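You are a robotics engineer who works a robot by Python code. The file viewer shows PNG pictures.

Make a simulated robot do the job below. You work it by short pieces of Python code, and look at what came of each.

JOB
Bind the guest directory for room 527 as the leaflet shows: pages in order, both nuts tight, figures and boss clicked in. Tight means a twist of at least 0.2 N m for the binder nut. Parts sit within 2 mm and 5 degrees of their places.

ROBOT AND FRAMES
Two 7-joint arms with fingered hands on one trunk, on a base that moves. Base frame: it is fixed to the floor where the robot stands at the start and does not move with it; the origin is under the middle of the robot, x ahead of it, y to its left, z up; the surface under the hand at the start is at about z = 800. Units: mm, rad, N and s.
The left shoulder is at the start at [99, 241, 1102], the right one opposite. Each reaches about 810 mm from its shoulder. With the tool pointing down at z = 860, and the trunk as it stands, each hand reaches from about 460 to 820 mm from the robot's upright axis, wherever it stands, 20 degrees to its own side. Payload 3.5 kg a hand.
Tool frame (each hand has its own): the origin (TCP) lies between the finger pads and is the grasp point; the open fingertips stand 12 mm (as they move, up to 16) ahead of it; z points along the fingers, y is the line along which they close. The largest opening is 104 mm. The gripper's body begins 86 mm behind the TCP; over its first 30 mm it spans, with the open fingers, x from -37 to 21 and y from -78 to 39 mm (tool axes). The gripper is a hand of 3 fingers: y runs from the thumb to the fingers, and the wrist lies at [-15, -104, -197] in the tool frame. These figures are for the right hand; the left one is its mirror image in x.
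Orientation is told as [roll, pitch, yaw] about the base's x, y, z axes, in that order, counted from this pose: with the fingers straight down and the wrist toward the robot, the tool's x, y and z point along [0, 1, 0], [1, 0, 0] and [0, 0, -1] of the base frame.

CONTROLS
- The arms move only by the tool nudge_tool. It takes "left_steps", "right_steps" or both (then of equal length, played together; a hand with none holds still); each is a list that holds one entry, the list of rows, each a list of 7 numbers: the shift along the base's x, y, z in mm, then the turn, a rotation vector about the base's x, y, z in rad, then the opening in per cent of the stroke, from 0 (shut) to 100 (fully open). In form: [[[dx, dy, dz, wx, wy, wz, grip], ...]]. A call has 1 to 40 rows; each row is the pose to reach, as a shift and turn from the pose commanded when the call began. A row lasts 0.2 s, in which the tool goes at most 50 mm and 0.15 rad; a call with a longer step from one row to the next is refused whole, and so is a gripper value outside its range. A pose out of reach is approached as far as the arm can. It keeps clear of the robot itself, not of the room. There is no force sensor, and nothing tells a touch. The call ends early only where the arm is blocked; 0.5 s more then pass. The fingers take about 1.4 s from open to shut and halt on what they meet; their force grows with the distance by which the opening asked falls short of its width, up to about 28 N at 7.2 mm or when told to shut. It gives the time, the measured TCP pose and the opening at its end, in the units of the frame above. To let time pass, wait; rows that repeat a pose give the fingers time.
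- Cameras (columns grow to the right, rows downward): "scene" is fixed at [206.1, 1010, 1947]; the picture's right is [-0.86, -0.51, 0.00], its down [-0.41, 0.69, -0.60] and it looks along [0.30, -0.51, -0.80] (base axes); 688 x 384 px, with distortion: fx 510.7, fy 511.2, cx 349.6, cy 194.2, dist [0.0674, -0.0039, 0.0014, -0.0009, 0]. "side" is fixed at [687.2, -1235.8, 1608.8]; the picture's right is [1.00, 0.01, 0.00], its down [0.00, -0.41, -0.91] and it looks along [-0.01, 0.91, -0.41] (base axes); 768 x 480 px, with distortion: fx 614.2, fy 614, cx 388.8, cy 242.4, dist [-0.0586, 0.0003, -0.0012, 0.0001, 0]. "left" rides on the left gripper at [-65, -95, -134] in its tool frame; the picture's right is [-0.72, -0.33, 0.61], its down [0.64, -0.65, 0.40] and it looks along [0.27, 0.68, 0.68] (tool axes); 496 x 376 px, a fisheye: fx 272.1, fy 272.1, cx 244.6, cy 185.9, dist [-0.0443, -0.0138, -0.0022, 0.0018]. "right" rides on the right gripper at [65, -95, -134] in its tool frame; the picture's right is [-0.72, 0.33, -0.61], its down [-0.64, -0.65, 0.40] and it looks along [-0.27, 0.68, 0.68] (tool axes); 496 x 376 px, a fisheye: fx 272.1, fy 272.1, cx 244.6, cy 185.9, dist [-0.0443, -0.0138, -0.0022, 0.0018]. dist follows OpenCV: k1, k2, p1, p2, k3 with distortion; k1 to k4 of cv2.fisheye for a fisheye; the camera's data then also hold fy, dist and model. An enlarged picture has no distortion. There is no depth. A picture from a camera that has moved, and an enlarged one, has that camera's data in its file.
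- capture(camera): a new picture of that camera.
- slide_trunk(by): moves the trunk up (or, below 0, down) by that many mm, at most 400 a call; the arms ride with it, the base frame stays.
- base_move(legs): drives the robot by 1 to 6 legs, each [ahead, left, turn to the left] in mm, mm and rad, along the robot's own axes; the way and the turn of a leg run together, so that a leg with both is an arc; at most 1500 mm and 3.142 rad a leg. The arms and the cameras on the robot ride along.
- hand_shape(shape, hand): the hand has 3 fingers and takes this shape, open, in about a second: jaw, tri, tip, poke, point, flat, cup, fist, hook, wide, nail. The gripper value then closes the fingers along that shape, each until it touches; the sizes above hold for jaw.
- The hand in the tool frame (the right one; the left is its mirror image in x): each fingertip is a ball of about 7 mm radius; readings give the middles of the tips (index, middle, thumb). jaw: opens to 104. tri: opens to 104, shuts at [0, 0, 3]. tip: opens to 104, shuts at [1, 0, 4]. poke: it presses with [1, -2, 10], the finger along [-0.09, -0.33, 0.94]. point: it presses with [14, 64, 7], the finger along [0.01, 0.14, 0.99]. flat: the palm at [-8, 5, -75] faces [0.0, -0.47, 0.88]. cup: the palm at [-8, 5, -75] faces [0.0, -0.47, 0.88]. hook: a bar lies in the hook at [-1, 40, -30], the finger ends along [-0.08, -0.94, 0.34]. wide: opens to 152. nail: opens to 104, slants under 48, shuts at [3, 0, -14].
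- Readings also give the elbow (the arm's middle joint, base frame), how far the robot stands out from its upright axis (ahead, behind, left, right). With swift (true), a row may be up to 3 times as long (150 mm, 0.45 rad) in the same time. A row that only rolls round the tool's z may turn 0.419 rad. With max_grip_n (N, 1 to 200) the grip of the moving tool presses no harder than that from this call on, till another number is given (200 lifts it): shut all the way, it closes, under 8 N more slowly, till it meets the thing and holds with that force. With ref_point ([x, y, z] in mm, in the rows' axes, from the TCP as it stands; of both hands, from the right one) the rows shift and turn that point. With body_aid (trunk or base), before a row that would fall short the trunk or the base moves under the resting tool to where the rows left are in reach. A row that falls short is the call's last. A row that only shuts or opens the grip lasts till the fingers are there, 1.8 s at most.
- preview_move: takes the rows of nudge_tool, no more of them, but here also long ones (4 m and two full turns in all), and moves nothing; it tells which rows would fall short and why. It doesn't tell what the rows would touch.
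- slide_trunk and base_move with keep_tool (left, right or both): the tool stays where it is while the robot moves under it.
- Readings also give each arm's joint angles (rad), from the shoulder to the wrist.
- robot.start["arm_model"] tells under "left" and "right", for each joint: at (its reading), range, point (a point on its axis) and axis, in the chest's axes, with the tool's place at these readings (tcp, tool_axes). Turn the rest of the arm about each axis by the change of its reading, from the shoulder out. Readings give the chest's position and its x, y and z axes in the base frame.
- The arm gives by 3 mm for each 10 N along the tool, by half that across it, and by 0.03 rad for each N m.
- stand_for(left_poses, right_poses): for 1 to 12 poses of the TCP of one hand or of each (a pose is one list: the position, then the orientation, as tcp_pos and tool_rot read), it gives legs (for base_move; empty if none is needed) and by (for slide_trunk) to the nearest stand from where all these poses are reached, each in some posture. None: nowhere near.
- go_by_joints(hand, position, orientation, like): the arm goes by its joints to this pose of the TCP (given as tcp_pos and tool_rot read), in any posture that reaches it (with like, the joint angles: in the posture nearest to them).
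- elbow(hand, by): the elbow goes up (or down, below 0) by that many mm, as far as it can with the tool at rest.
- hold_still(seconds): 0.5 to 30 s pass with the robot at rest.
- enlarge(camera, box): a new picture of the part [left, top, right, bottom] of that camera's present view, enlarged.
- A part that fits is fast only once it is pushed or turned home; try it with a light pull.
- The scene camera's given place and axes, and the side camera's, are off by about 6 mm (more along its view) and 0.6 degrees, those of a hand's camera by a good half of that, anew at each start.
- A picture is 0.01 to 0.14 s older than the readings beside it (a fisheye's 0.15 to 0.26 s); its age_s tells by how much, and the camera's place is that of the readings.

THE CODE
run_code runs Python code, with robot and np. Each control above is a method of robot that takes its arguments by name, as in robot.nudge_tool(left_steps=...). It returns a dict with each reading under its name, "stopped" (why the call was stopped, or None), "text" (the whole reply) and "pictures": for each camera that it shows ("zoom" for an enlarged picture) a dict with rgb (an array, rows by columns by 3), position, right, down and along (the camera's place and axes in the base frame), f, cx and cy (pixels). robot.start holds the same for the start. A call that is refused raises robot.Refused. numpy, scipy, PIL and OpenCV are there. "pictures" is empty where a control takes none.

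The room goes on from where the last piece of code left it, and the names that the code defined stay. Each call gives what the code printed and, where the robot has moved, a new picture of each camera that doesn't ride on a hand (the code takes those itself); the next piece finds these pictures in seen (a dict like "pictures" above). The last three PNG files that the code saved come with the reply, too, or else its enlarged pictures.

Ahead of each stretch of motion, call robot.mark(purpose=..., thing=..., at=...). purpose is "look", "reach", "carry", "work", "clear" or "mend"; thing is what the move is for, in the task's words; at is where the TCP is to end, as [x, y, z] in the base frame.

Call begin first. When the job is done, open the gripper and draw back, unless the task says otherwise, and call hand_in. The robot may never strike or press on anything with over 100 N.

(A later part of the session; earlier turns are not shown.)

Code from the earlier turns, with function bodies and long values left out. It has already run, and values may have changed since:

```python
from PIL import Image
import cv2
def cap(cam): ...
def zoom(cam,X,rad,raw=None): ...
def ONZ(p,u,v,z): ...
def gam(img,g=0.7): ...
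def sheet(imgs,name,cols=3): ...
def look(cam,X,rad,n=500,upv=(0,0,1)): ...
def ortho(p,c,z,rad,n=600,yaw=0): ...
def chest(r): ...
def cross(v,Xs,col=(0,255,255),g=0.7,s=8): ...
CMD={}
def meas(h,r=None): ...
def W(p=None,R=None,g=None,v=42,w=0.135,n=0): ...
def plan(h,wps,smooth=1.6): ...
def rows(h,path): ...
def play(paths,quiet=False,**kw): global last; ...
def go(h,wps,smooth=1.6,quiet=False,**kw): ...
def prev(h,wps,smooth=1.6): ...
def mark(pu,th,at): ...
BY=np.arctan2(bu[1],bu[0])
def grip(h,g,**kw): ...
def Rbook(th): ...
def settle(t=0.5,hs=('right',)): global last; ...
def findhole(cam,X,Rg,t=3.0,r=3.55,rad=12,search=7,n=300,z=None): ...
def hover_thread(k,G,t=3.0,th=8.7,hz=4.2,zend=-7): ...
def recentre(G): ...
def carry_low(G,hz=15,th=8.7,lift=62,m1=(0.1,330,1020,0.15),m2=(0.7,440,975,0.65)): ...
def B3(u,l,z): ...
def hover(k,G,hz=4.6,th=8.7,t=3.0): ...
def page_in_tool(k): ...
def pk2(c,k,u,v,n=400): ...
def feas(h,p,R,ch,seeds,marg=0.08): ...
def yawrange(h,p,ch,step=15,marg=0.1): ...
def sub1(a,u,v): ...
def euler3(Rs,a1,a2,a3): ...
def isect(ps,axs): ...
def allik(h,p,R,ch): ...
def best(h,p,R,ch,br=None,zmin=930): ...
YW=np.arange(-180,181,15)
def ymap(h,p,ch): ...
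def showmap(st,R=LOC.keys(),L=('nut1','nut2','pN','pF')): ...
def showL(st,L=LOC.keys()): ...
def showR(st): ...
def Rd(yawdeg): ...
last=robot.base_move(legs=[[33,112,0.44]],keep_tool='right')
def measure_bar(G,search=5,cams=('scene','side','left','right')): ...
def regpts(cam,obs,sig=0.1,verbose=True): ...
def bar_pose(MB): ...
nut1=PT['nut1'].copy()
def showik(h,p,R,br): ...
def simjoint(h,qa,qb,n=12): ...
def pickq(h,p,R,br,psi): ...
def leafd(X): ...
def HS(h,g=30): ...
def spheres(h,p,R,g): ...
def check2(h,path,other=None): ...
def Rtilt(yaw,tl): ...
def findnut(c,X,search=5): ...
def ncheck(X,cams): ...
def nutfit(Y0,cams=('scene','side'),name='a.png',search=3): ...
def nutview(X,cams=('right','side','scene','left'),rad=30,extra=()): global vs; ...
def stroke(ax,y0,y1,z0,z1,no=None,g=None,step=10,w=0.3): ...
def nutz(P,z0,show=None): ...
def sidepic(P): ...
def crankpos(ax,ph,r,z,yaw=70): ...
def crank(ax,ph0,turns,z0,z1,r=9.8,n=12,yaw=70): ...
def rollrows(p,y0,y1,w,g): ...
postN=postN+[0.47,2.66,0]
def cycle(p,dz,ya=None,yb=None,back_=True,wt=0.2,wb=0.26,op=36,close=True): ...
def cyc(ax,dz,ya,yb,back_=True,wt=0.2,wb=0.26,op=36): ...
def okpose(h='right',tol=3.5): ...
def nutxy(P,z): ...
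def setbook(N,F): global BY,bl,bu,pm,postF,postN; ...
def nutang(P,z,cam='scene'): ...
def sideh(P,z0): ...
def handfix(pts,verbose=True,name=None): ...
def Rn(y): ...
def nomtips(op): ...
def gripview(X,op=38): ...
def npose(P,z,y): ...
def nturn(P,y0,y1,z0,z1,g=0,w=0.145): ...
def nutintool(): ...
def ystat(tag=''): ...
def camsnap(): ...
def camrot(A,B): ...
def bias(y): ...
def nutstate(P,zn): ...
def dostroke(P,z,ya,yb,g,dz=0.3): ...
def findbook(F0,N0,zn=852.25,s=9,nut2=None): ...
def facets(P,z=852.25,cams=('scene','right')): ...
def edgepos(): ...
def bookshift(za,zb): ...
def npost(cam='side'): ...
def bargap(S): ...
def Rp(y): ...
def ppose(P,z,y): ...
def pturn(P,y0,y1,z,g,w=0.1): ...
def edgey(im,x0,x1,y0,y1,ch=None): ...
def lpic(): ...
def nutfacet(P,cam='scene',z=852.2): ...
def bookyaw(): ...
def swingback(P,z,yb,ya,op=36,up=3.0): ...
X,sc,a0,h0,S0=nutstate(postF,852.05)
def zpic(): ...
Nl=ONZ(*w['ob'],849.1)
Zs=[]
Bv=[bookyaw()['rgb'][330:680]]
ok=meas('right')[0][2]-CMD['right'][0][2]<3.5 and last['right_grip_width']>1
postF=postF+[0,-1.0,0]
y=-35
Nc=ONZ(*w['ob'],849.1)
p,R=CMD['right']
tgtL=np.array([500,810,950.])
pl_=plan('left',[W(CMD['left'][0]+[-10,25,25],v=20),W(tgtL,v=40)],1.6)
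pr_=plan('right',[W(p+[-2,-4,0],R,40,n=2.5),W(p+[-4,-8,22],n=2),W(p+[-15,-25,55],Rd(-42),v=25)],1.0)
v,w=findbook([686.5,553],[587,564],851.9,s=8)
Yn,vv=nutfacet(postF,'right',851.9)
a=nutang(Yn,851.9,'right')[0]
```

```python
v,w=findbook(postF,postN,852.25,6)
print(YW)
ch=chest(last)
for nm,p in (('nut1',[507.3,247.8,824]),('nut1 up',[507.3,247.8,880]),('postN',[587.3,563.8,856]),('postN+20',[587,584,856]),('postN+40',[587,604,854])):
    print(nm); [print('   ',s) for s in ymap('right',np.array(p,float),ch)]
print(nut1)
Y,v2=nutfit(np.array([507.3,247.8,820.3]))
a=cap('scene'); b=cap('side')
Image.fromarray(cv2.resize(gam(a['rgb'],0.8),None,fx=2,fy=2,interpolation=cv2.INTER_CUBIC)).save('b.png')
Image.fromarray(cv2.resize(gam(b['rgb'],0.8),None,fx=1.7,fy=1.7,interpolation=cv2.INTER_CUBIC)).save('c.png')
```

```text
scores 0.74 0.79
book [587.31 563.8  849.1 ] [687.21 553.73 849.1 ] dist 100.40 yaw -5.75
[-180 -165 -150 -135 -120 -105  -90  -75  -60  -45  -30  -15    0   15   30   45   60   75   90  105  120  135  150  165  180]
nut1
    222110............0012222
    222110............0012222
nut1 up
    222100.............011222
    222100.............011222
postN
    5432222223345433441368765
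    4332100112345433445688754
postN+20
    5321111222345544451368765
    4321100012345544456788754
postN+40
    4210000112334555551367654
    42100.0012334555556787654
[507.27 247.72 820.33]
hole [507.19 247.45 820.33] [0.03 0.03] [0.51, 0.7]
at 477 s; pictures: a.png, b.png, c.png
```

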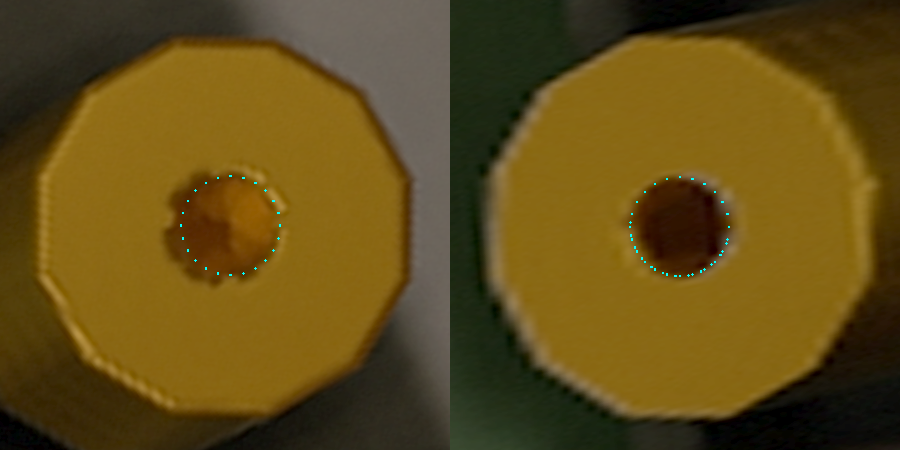

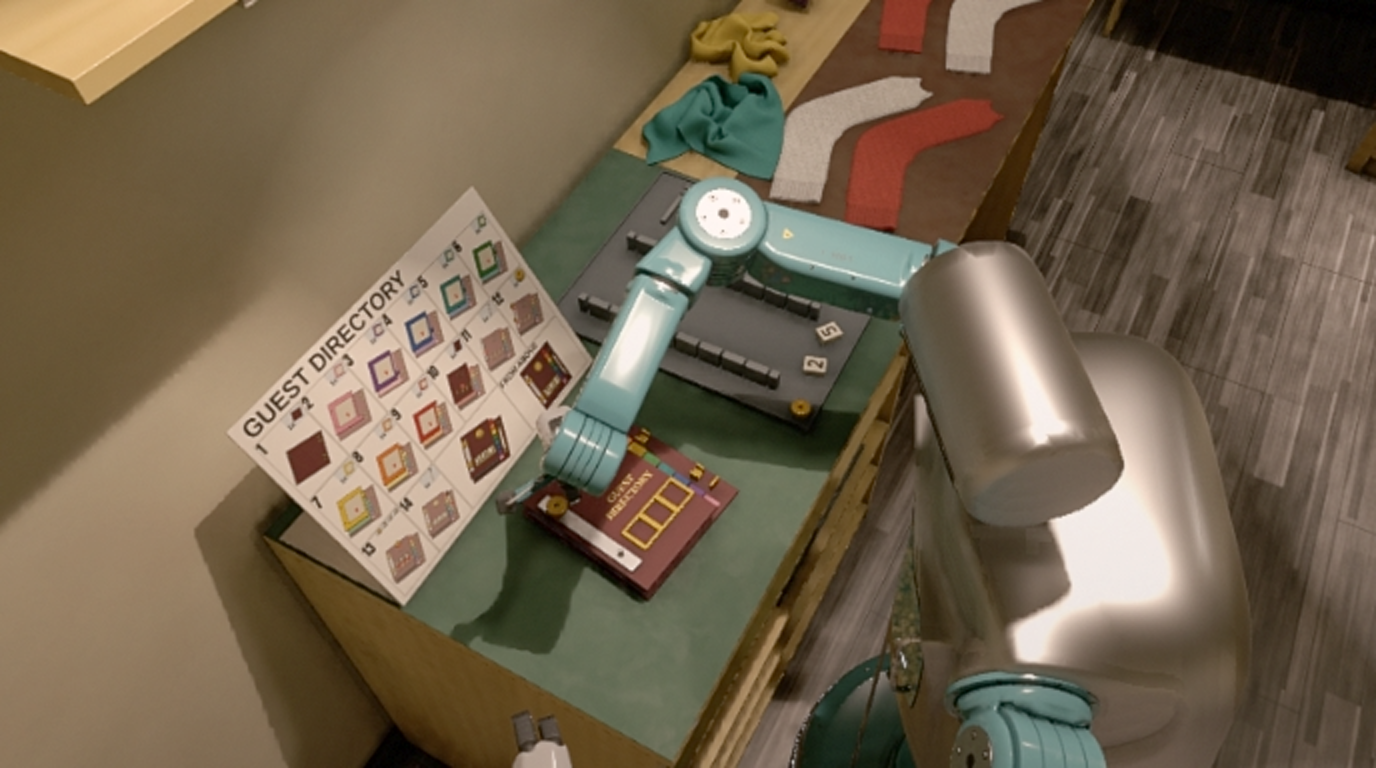

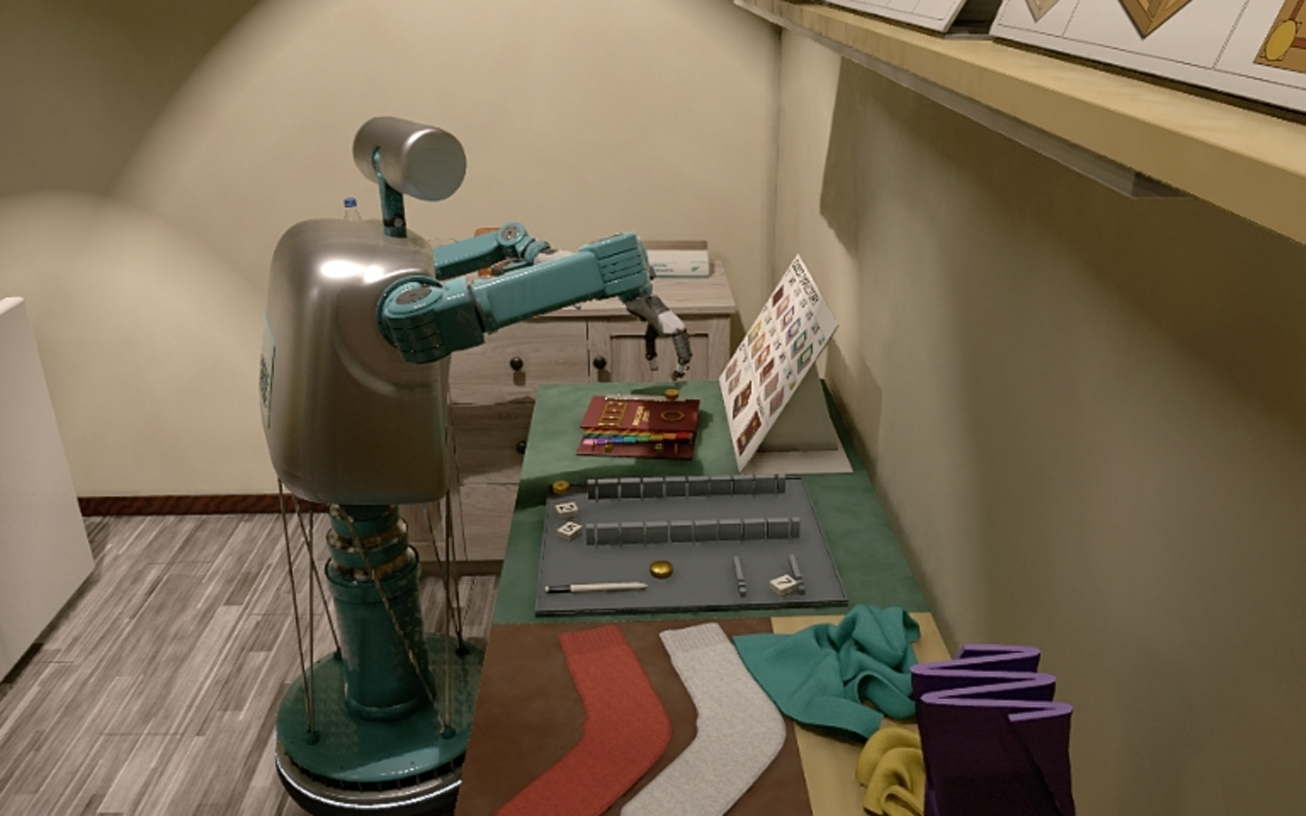

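```python
X=CMD['right'][0]
T=nomtips(40)
ims=[cross(look('side',X+[0,0,10],50,640),list(T)+[X])]
n1=np.array([507.2,247.6,812.2])
o=ortho(zoom('scene',n1,50),n1,812.2,36,640,0)
ims.append(cross(o,[n1+[dx,dy,0] for dx in (-30,-20,-10,0,10) for dy in (-10,0,10,20,30)],s=3))
o=ortho(zoom('side',n1,50),n1,812.2,36,640,0)
ims.append(cross(o,[n1+[dx,dy,0] for dx in (-30,-20,-10,0,10) for dy in (-10,0,10,20,30)],s=3))
ims.append(cv2.resize(gam(robot.enlarge(camera='right',box=[170,150,330,310])['pictures']['zoom']['rgb'],0.7),(640,640)))
sheet(ims,'a.png',2)
```

```text
at 477 s; pictures: a.png
```

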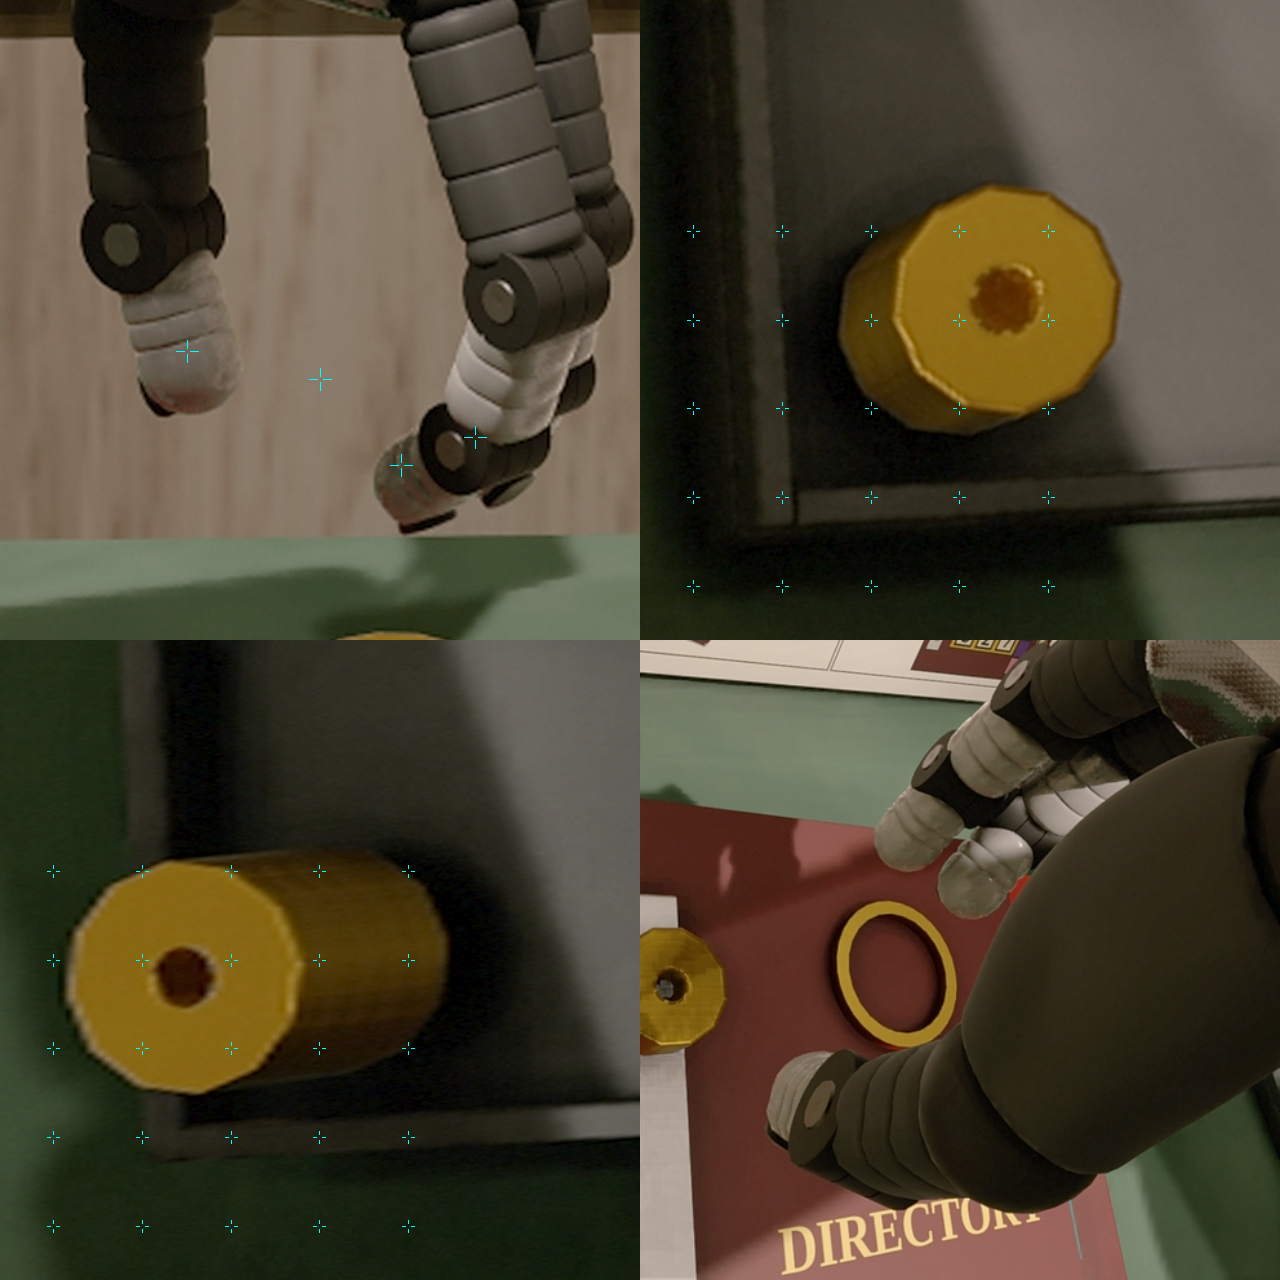

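```python
nut1=np.array([507.2,247.6,820.3])
Rp1=Rn(-158); pk=np.r_[nut1[:2],824.2]-np.r_[(Rp1@np.array([-2.3,0.5,0]))[:2],0]
wps=[W([620,480,915],Rn(-112),34),W([545,340,900],Rn(-150)),W(pk+[0,0,42],Rp1),W(pk+[0,0,14],Rp1,v=20)]
pth=plan('right',wps); check2('right',pth); prev('right',wps); print(pk)
```

```text
leaflet   116  124  134  144  154  164  171  165  161  158  161  167  176  186  197  206  220  229  225  222
zmin      897  898  898  899  899  900  901  901  902  902  900  897  894  891  886  877  864  848  832  826
other     999  999  999  999  999  999  999  999  999  999  999  999  999  999  999  999  999  999  999  999
ikerr       0    0    0    0    0    0    0    0    0    0    0    0    0    0    0    0    0    0    0    0
marg       19   17   14   12   11    9    8    8    8    9   14   20   26   31   35   37   35   30   31   31
q end [ 1.95  1.17 -2.03  2.2  -1.09  1.64  1.02] elbow [ 559.   42. 1111.]
20 rows: every row is in reach
right fingertips at the last pose, as now bent (base frame): [[485.0, 229.0, 837.0], [478.0, 244.0, 838.0], [535.0, 256.0, 834.0]]
[508.52 245.65 824.2 ]
at 477 s; pictures: scene, side
```

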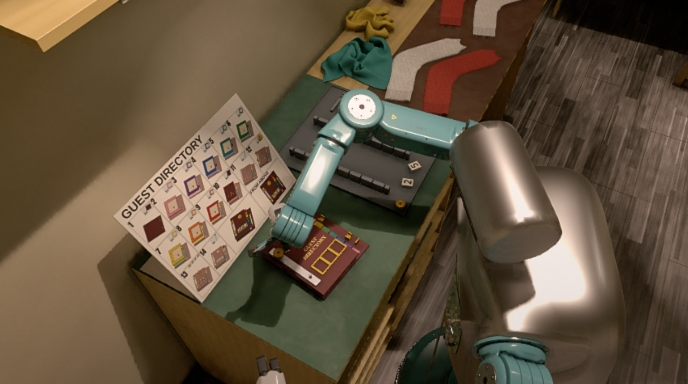

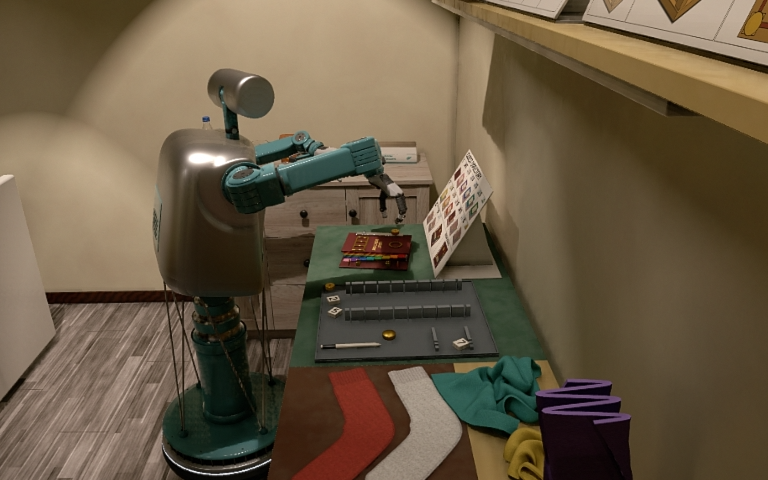

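```python
mark('reach','binder nut',pk)
go('right',wps,max_grip_n=7); 
X=np.r_[nut1[:2],820.3]
T=nomtips(34)
ims=[cross(look('side',np.r_[X[:2],826],36,640),list(T)+[X,CMD['right'][0]]),cross(look('scene',np.r_[X[:2],826],36,640),list(T)+[X,CMD['right'][0]]),cross(look('right',np.r_[X[:2],826],40,640),list(T)+[X,CMD['right'][0]])]
sheet(ims,'a.png',3)
```

```text
right t=481.8 tcp [509.2 244.2 838.6] err [ 0.68 -1.45  0.4 ] rot err mrad [-1.54 -1.5   1.76] w 36.1 
   q [ 2.06  1.15 -2.16  2.21 -1.07  1.6   0.99] elbow [559.1, 42.9, 1122.8] tips [[6.0, 25.4, 3.1], [-10.7, 24.7, 3.7], [0.0, -26.3, 3.2]] stopped None
at 482 s; pictures: scene, side, a.png
```

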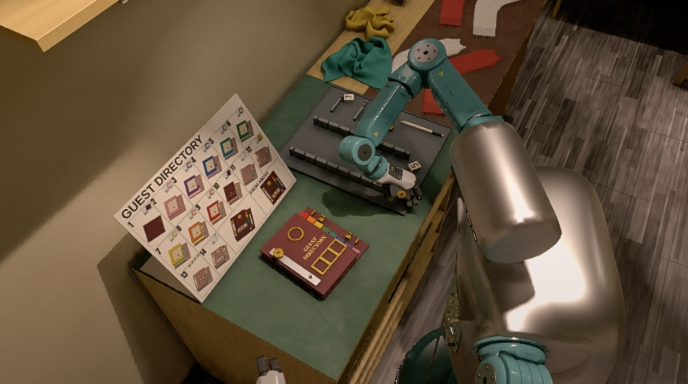

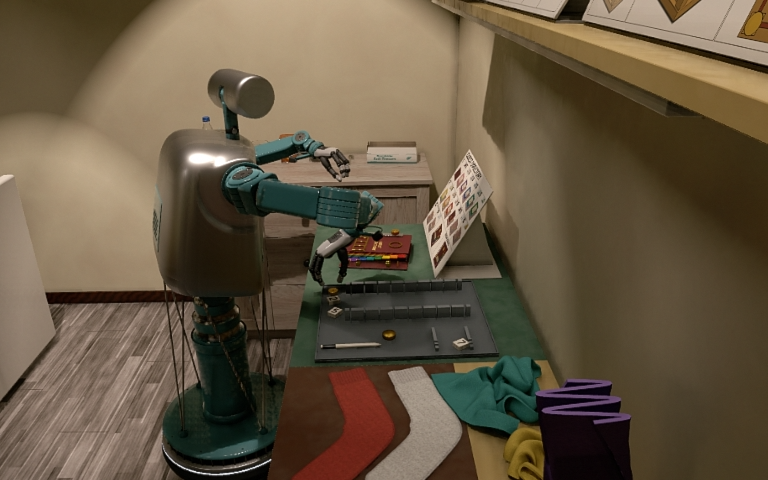

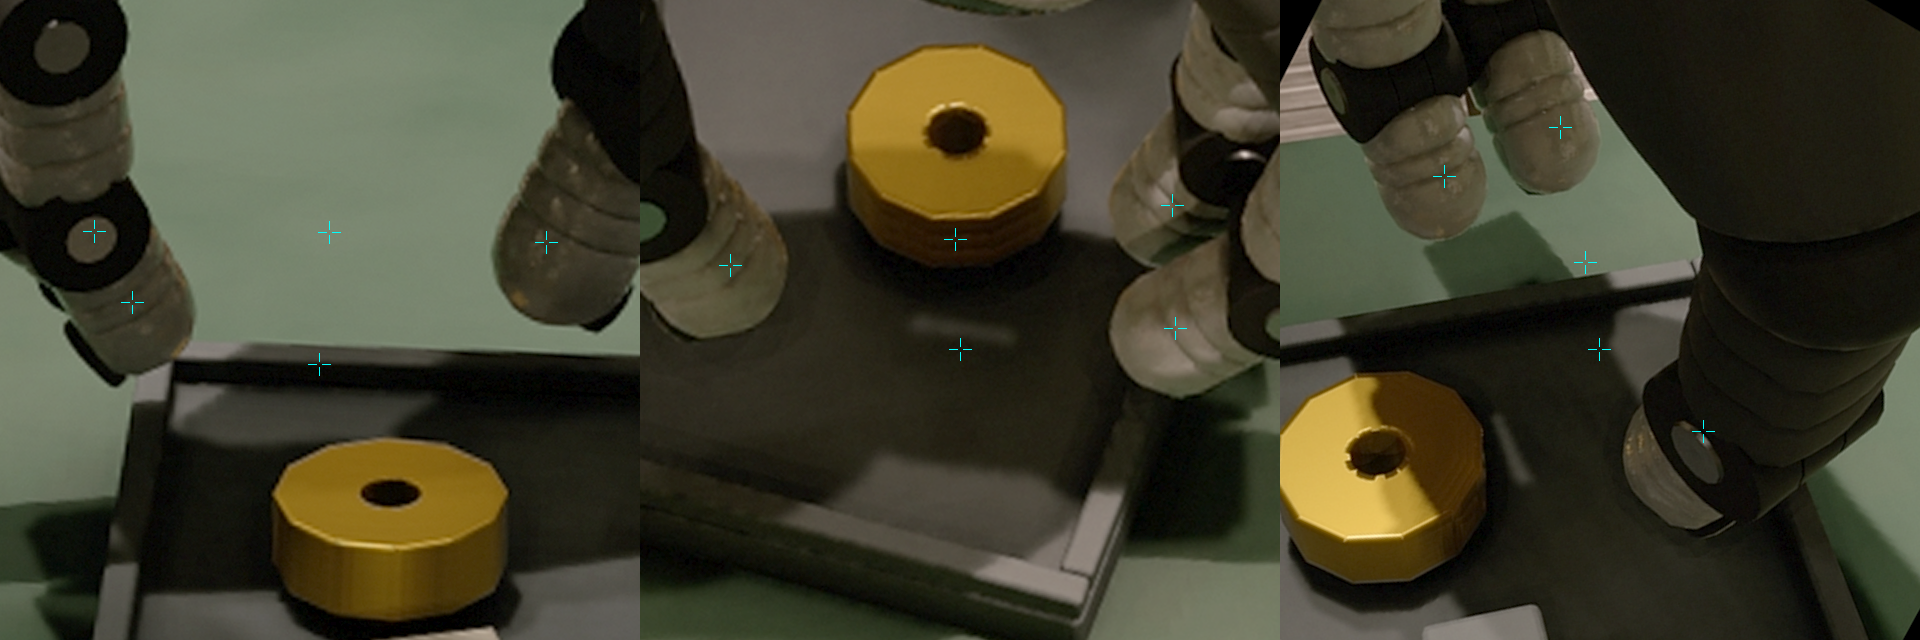

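```python
n1=np.array([520,220,812.2])
ims=[]
for c in ('scene','side'):
    o=ortho(zoom(c,n1,170),n1,812.2,120,800,0)
    ims.append(cross(o,[[507.2,247.6,820.3],[523,173,820.3],[533,109,820.3],[488.9,265.9,812.2]],s=5))
sheet(ims,'a.png',2)
print(last['text'])
a=cap('right'); Image.fromarray(cv2.resize(gam(a['rgb'],0.7),None,fx=2,fy=2,interpolation=cv2.INTER_CUBIC)).save('b.png')
```

```text
time: 481.8
left_tcp_pos: [499.3, 812.4, 950.9]
left_tool_rot: [-0.003, -0.696, -0.695]
left_grip_width: 14.1
left_shape: jaw
left_fingertips: [[-5.8, 14.3, 4.5], [11.1, 13.8, 4.4], [0.7, -15.7, 3.5]]
left_joint angles: [0.586, 1.072, -0.264, 1.915, 2.136, -0.845, -0.951]
left_elbow: [76.9, 932.6, 972.6]
right_tcp_pos: [509.2, 244.2, 838.6]
right_tool_rot: [0.002, -0.069, -2.756]
right_grip_width: 36.1
right_shape: jaw
right_fingertips: [[6.0, 25.4, 3.1], [-10.7, 24.7, 3.7], [0.0, -26.3, 3.2]]
right_joint angles: [2.063, 1.147, -2.162, 2.206, -1.068, 1.6, 0.995]
right_elbow: [559.1, 42.9, 1122.8]
right joints allow a turn about the tool's z of: [1.92, -1.222]
trunk travel left (down, up): [-201.0, 553.0]
robot x, y, heading: [125.4, 401.2, 0.43]
stands out: [540.0, 240.0, 577.0, 577.0]
chest position: [198.6, 435.9, 1104.9]
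chest axes: [[0.8847, 0.4098, -0.222], [-0.4203, 0.9074, -0.0001], [0.2014, 0.0934, 0.975]]
at 482 s; pictures: a.png, b.png
```

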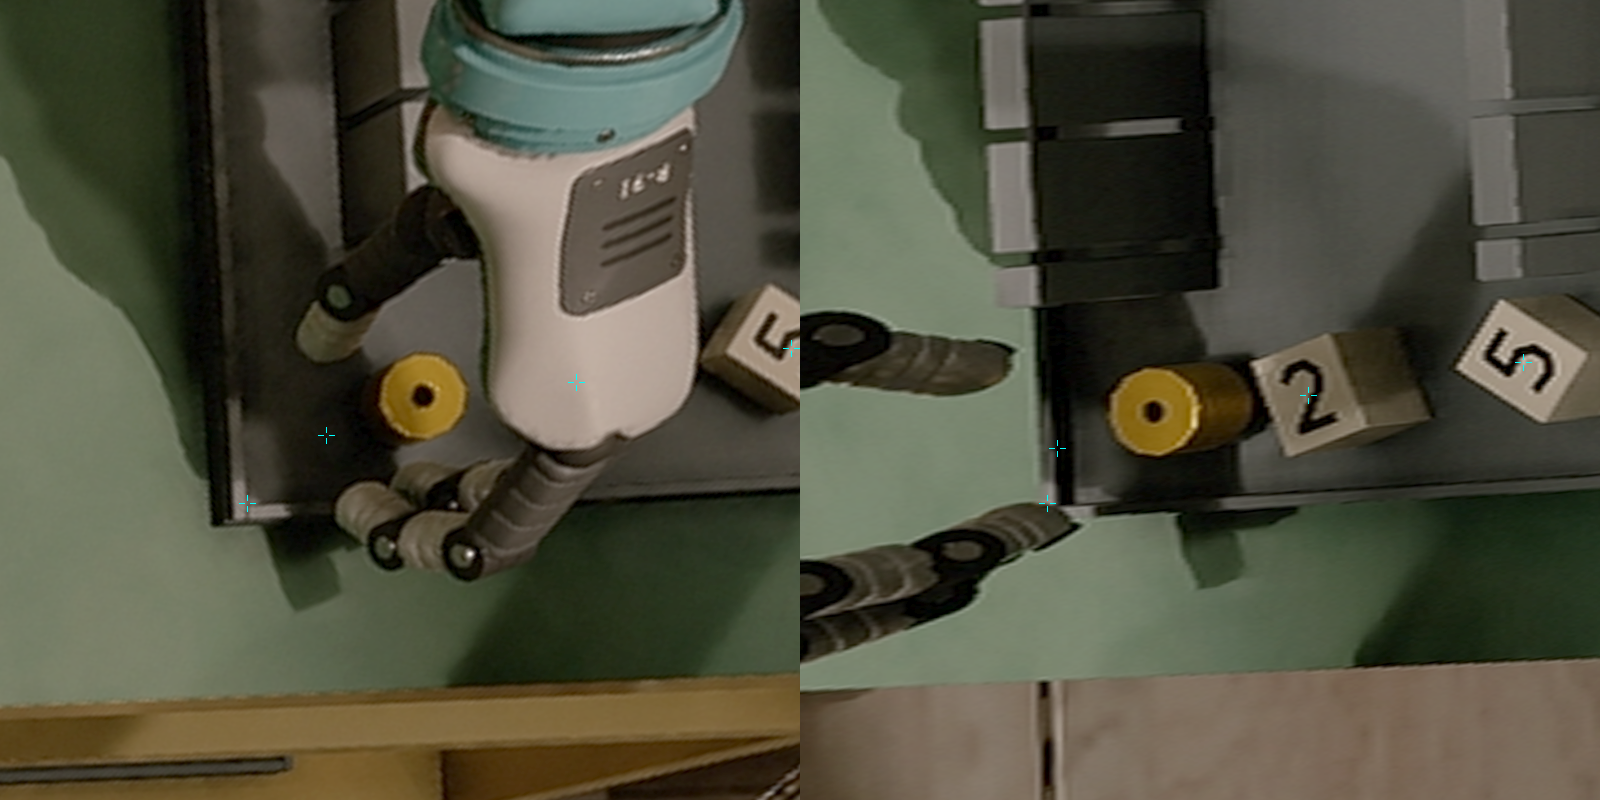

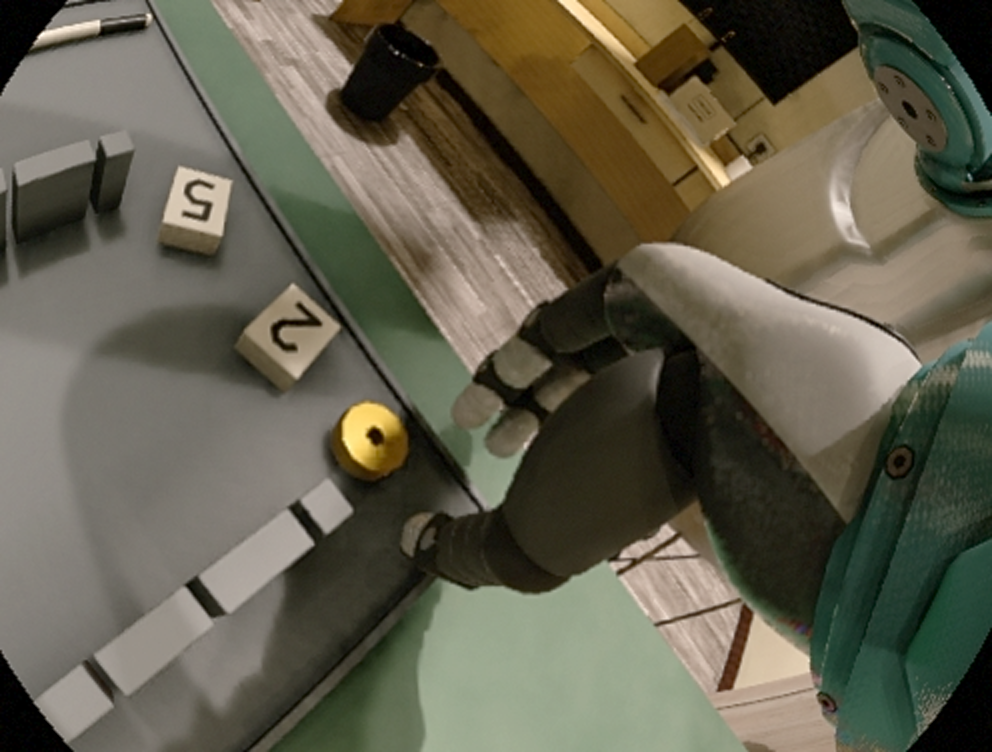

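```python
Y,v2=nutfit(np.array([518.7,218.5,820.3]),cams=('scene','side','right'))
n1=np.array([545,230,837.])
ims=[]
for c in ('right','side'):
    o=ortho(zoom(c,n1,60),n1,837,40,640,0)
    ims.append(cross(o,[n1+[dx,dy,0] for dx in (-10,0,10,20) for dy in (-10,0,10,20)],s=3))
sheet(ims,'b.png',2)
v,w=findbook(postF,postN,852.25,6)
```

```text
hole [518.67 218.59 820.24] [0.22 0.13 0.2 ] [0.75, 0.79, 0.74]
scores 0.80 0.78
book [587.3  563.77 849.1 ] [687.25 553.75 849.1 ] dist 100.46 yaw -5.73
at 482 s; pictures: a.png, b.png
```

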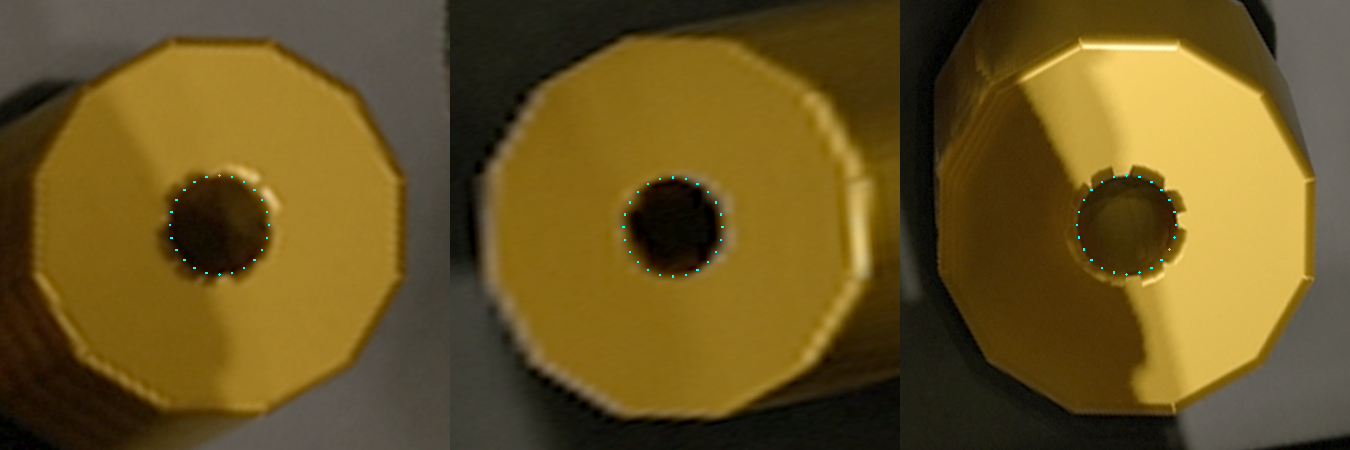

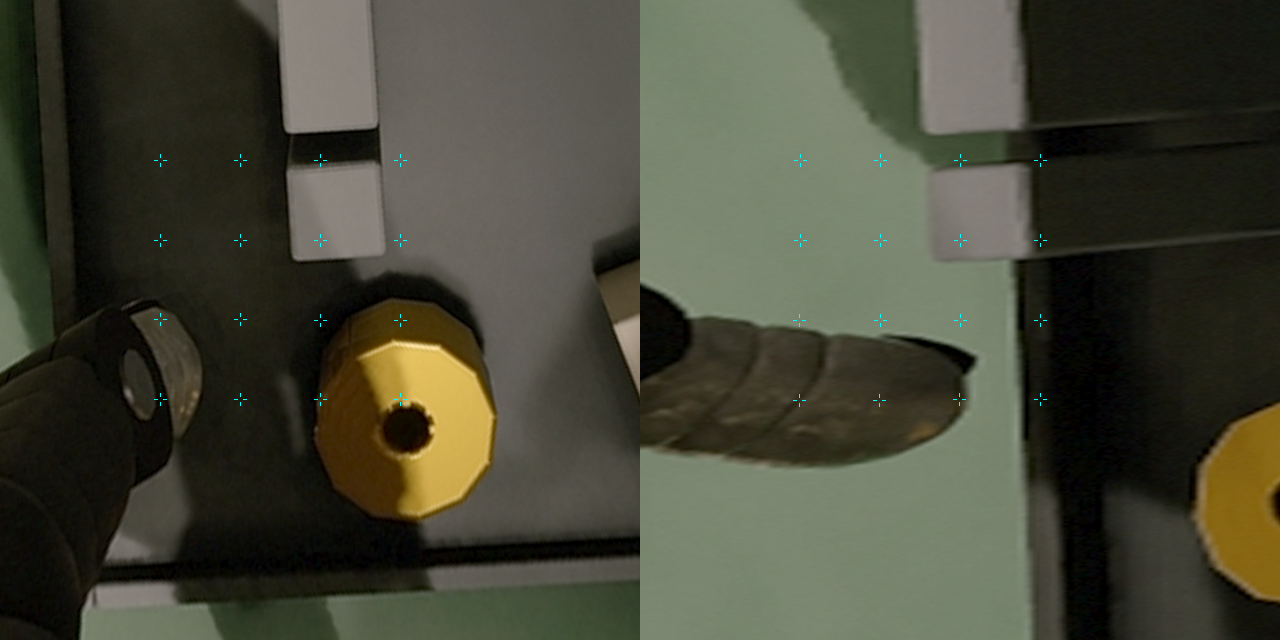

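```python
nut1=np.array([518.67,218.6,820.3])
yp=-132.5; Rp1=Rn(yp); pk=np.r_[nut1[:2],822.4]-np.r_[(Rp1@np.array([-2.3,-0.3,0]))[:2],0]+[-0.3,0.5,0]
wps=[W(CMD['right'][0]+[1,-8,4],Rn(-146),33),W(pk+[0,0,17],Rp1,v=15),W(pk+[0,0,11],Rp1,v=10)]
pth=plan('right',wps); check2('right',pth); prev('right',wps); print(pk)
txt=robot.preview_move(right_steps=[rows('right',pth+[(pk,Rp1,33)])])['text']; print(txt)
if 'every row is in reach' in txt:
    mark('reach','binder nut',pk)
    go('right',wps); settle()
    X=nut1; T=nomtips(33)
    ims=[cross(look('side',np.r_[X[:2],824],40,640),list(T)+[X,CMD['right'][0]]),cross(look('scene',np.r_[X[:2],824],40,640),list(T)+[X,CMD['right'][0]]),cross(look('right',np.r_[X[:2],824],50,640),list(T)+[X,CMD['right'][0]])]
    sheet(ims,'a.png',3)
```

```text
leaflet   220  216  211  207  203  202
zmin      827  828  829  827  824  821
other     999  999  999  999  999  999
ikerr       0    0    0    0    0    0
marg       30   28   26   21   19   18
q end [ 1.91  1.15 -2.01  2.28 -1.27  1.82  0.74] elbow [ 563.   48. 1105.]
6 rows: every row is in reach
right fingertips at the last pose, as now bent (base frame): [[508.0, 194.0, 832.0], [495.0, 205.0, 832.0], [537.0, 235.0, 829.0]]
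[519.86 217.33 822.4 ]
every row is in reach
right fingertips at the last pose, as now bent (base frame): [[508.0, 194.0, 821.0], [495.0, 205.0, 821.0], [537.0, 235.0, 818.0]]
right t=483.4 tcp [521.4 216.4 831.5] err [ 1.54 -0.93 -1.9 ] rot err mrad [ 4.03  1.72 -0.71] w 34.8 
   q [ 2.04  1.12 -2.17  2.28 -1.25  1.75  0.72] elbow [566.8, 50.5, 1124.5] tips [[6.3, 23.5, 4.0], [-10.5, 24.2, 4.3], [0.0, -26.3, 3.2]] stopped None
right t=483.9 tcp [521.4 216.5 831.6] err [ 1.54 -0.83 -1.8 ] rot err mrad [ 4.03  1.72 -0.71] w 34.8 
   q [ 2.04  1.12 -2.17  2.28 -1.25  1.75  0.72] elbow [566.8, 50.5, 1124.5] tips [[6.3, 23.5, 4.0], [-10.5, 24.2, 4.3], [0.0, -26.3, 3.2]] stopped None
at 484 s; pictures: scene, side, a.png
```

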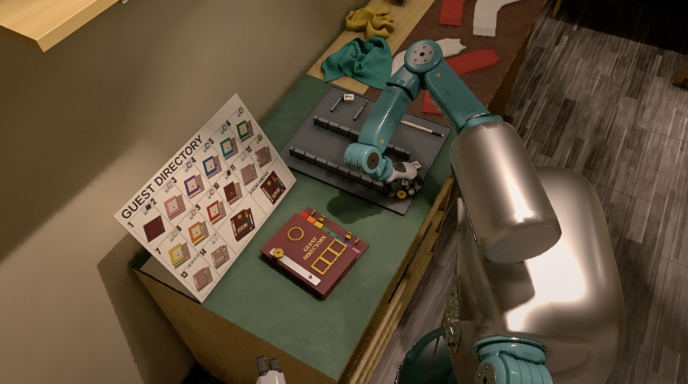

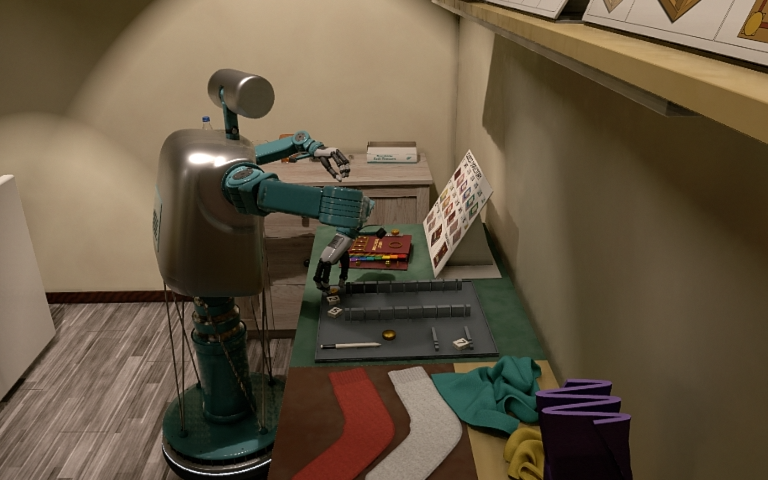

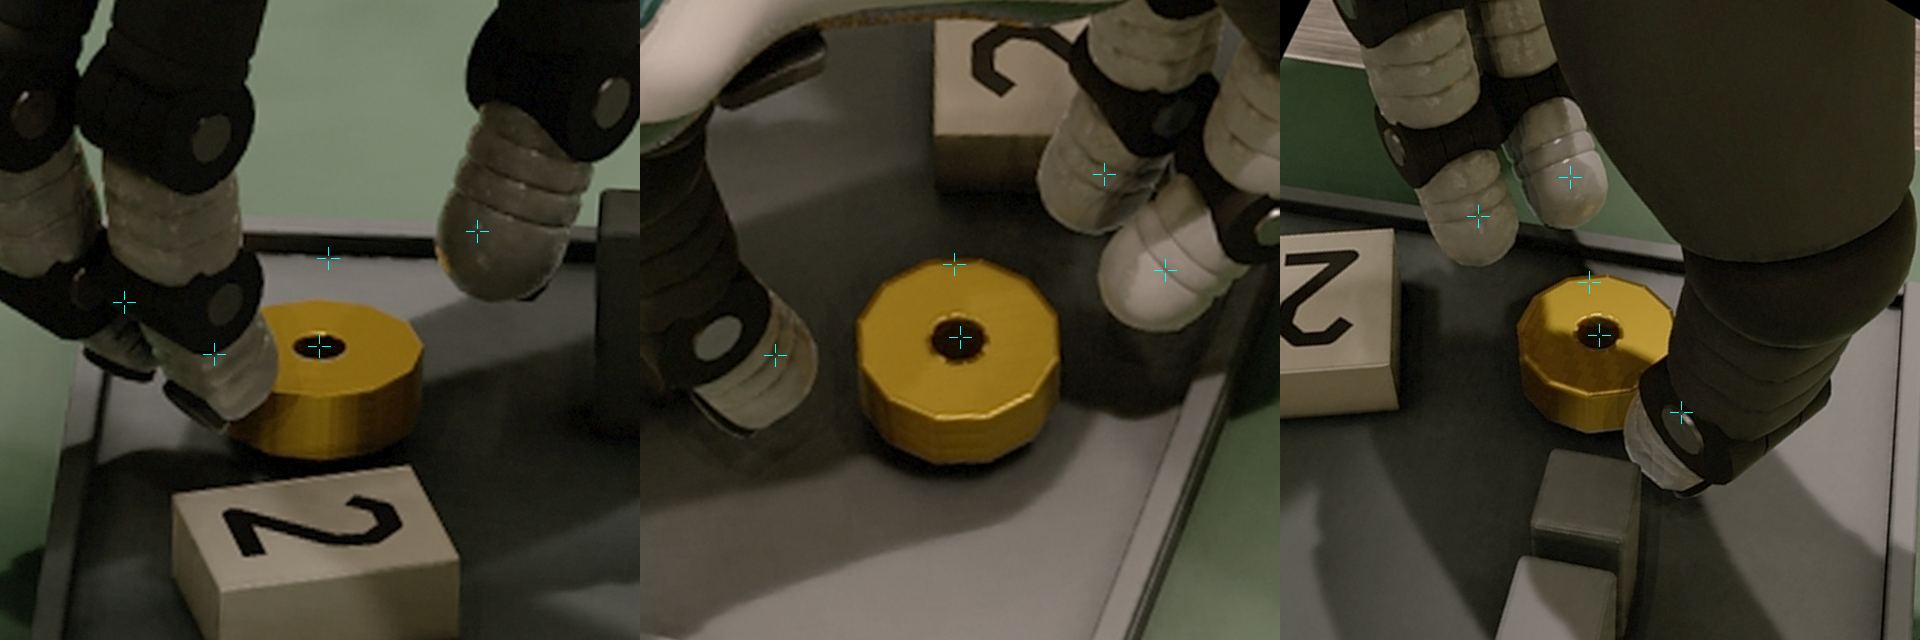

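```python
pk2=pk+[-1.0,0.5,1.2]
mark('reach','binder nut',pk2)
go('right',[W(pk2,v=6)],smooth=1.0,quiet=True); ystat('down')
grip('right',0,max_grip_n=7,quiet=True); ystat('shut')
mark('carry','binder nut',[587,564,866])
go('right',[W(pk2+[0,0,10],v=7),W(pk2+[-2,3,34],v=16)],smooth=1.0); 
X=CMD['right'][0]+[0,0,-2]
ims=[look('side',X,36,640)['rgb'],look('scene',X,36,640)['rgb'],look('right',X,40,640)['rgb']]
sheet([gam(i) for i in ims],'a.png',3)
```

```text
down t 484.8 err [ 1.1 -1.  -0.1] yawerr 0.4 w 34.8 [[6.3, 23.5, 4.0], [-10.5, 24.2, 4.3], [0.0, -26.3, 3.2]]
shut t 486.3 err [ 0.5 -2.7  0.1] yawerr -0.7 w 16.6 [[6.0, 15.0, 4.2], [-12.6, 14.4, 4.9], [0.9, -19.2, 3.4]]
right t=487.6 tcp [517.2 220.7 857.4] err [ 0.34 -0.13 -0.2 ] rot err mrad [ 4.77  1.04 -1.71] w 15.7 
   q [ 2.1   1.12 -2.14  2.3  -1.19  1.79  0.74] elbow [562.7, 51.0, 1133.8] tips [[5.9, 14.4, 3.5], [-12.6, 14.4, 4.9], [0.9, -19.2, 3.4]] stopped None
at 488 s; pictures: scene, side, a.png
```

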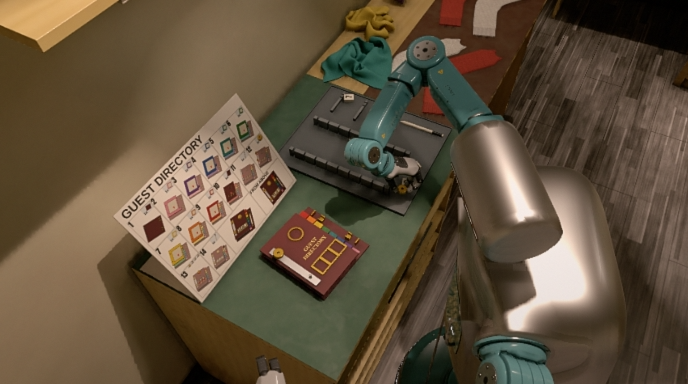

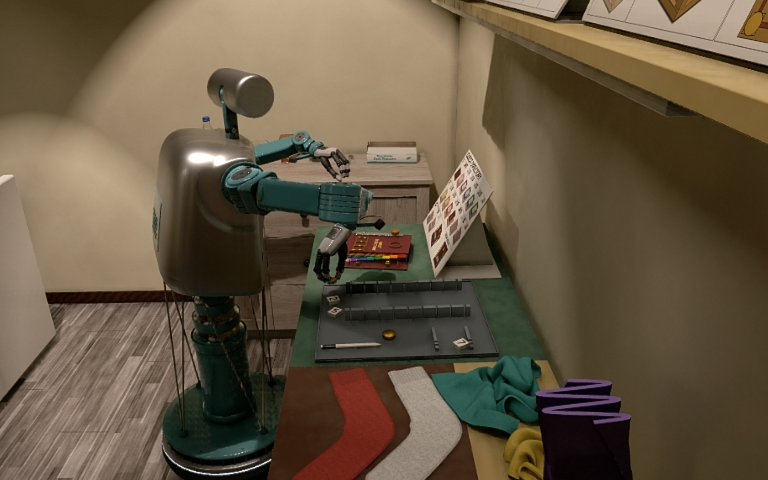

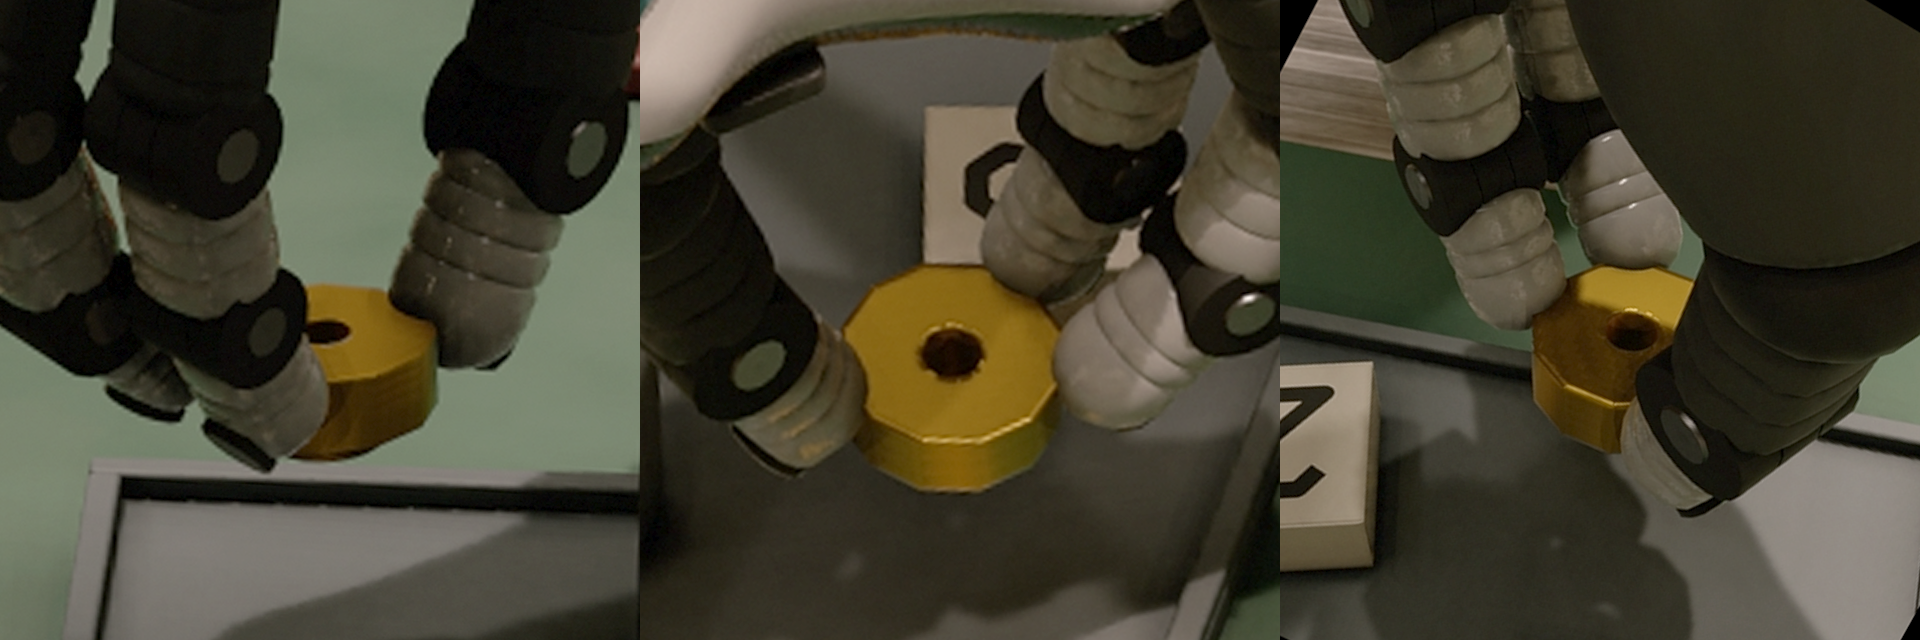

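```python
Y,v2=nutfit(CMD['right'][0]+[-1,2,-2.3],cams=('scene','side','right'),search=4)
p,R=CMD['right']; NOg=R.T@(Y-p); print('nut in cmd tool',NOg)
ya=68
Ra=Rn(ya); pa=np.r_[postN[:2],866]-bias(ya)-Ra@NOg
wps=[W([545,330,905],Rn(-125)),W([600,480,910],Rn(-60)),W(pa+[0,-8,18],Rn(45)),W(pa,Ra,v=12)]
pth=plan('right',wps); check2('right',pth,other=[(*CMD['left'],14)]); prev('right',wps); print(pa)
```

```text
hole [516.24 224.17 853.23] [0.42 0.76 0.87] [0.63, 0.6, 0.65]
nut in cmd tool [-2.72 -2.35  4.22]
leaflet   213  209  209  209  210  213  217  223  226  218  209  202  198  197  196  195  195  195  195  196  195  193  193  192  192  192  191  190  189  189
zmin      852  866  881  892  895  895  896  896  897  898  898  899  898  896  895  893  892  890  889  887  885  884  882  881  879  877  872  866  861  859
other     413  384  351  322  298  276  256  238  222  209  198  189  177  166  159  155  155  158  164  172  182  193  205  217  213  206  201  197  195  194
ikerr       0    0    0    0    0    0    0    0    0    0    0    0    0    0    0    0    0    0    0    0    0    0    0    0    0    0    0    0    0    0
marg       20   20   19   16   14   13   13   13   14   15   17   20   23   27   31   34   38   42   40   36   33   30   29   28   28   29   30   33   36   38
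q end [ 2.    0.62 -1.96  2.14 -2.22  0.79 -2.06] elbow [ 615.  192. 1146.]
30 rows: right hand would fall short: row 27, 28, 29, 30 (row 27: joint 3, 7 at its end (1 is at the shoulder); short by 2.0 mm and 0.646 rad; another posture of the arm reaches the last pose; with body_aid the robot looks for a place from which the rows are in reach)
right fingertips at the last pose, as now bent (base frame): [[583.0, 581.0, 868.0], [600.0, 574.0, 867.0], [576.0, 549.0, 867.0]]
[583.45 566.42 870.37]
at 488 s; pictures: scene, side, a.png
```

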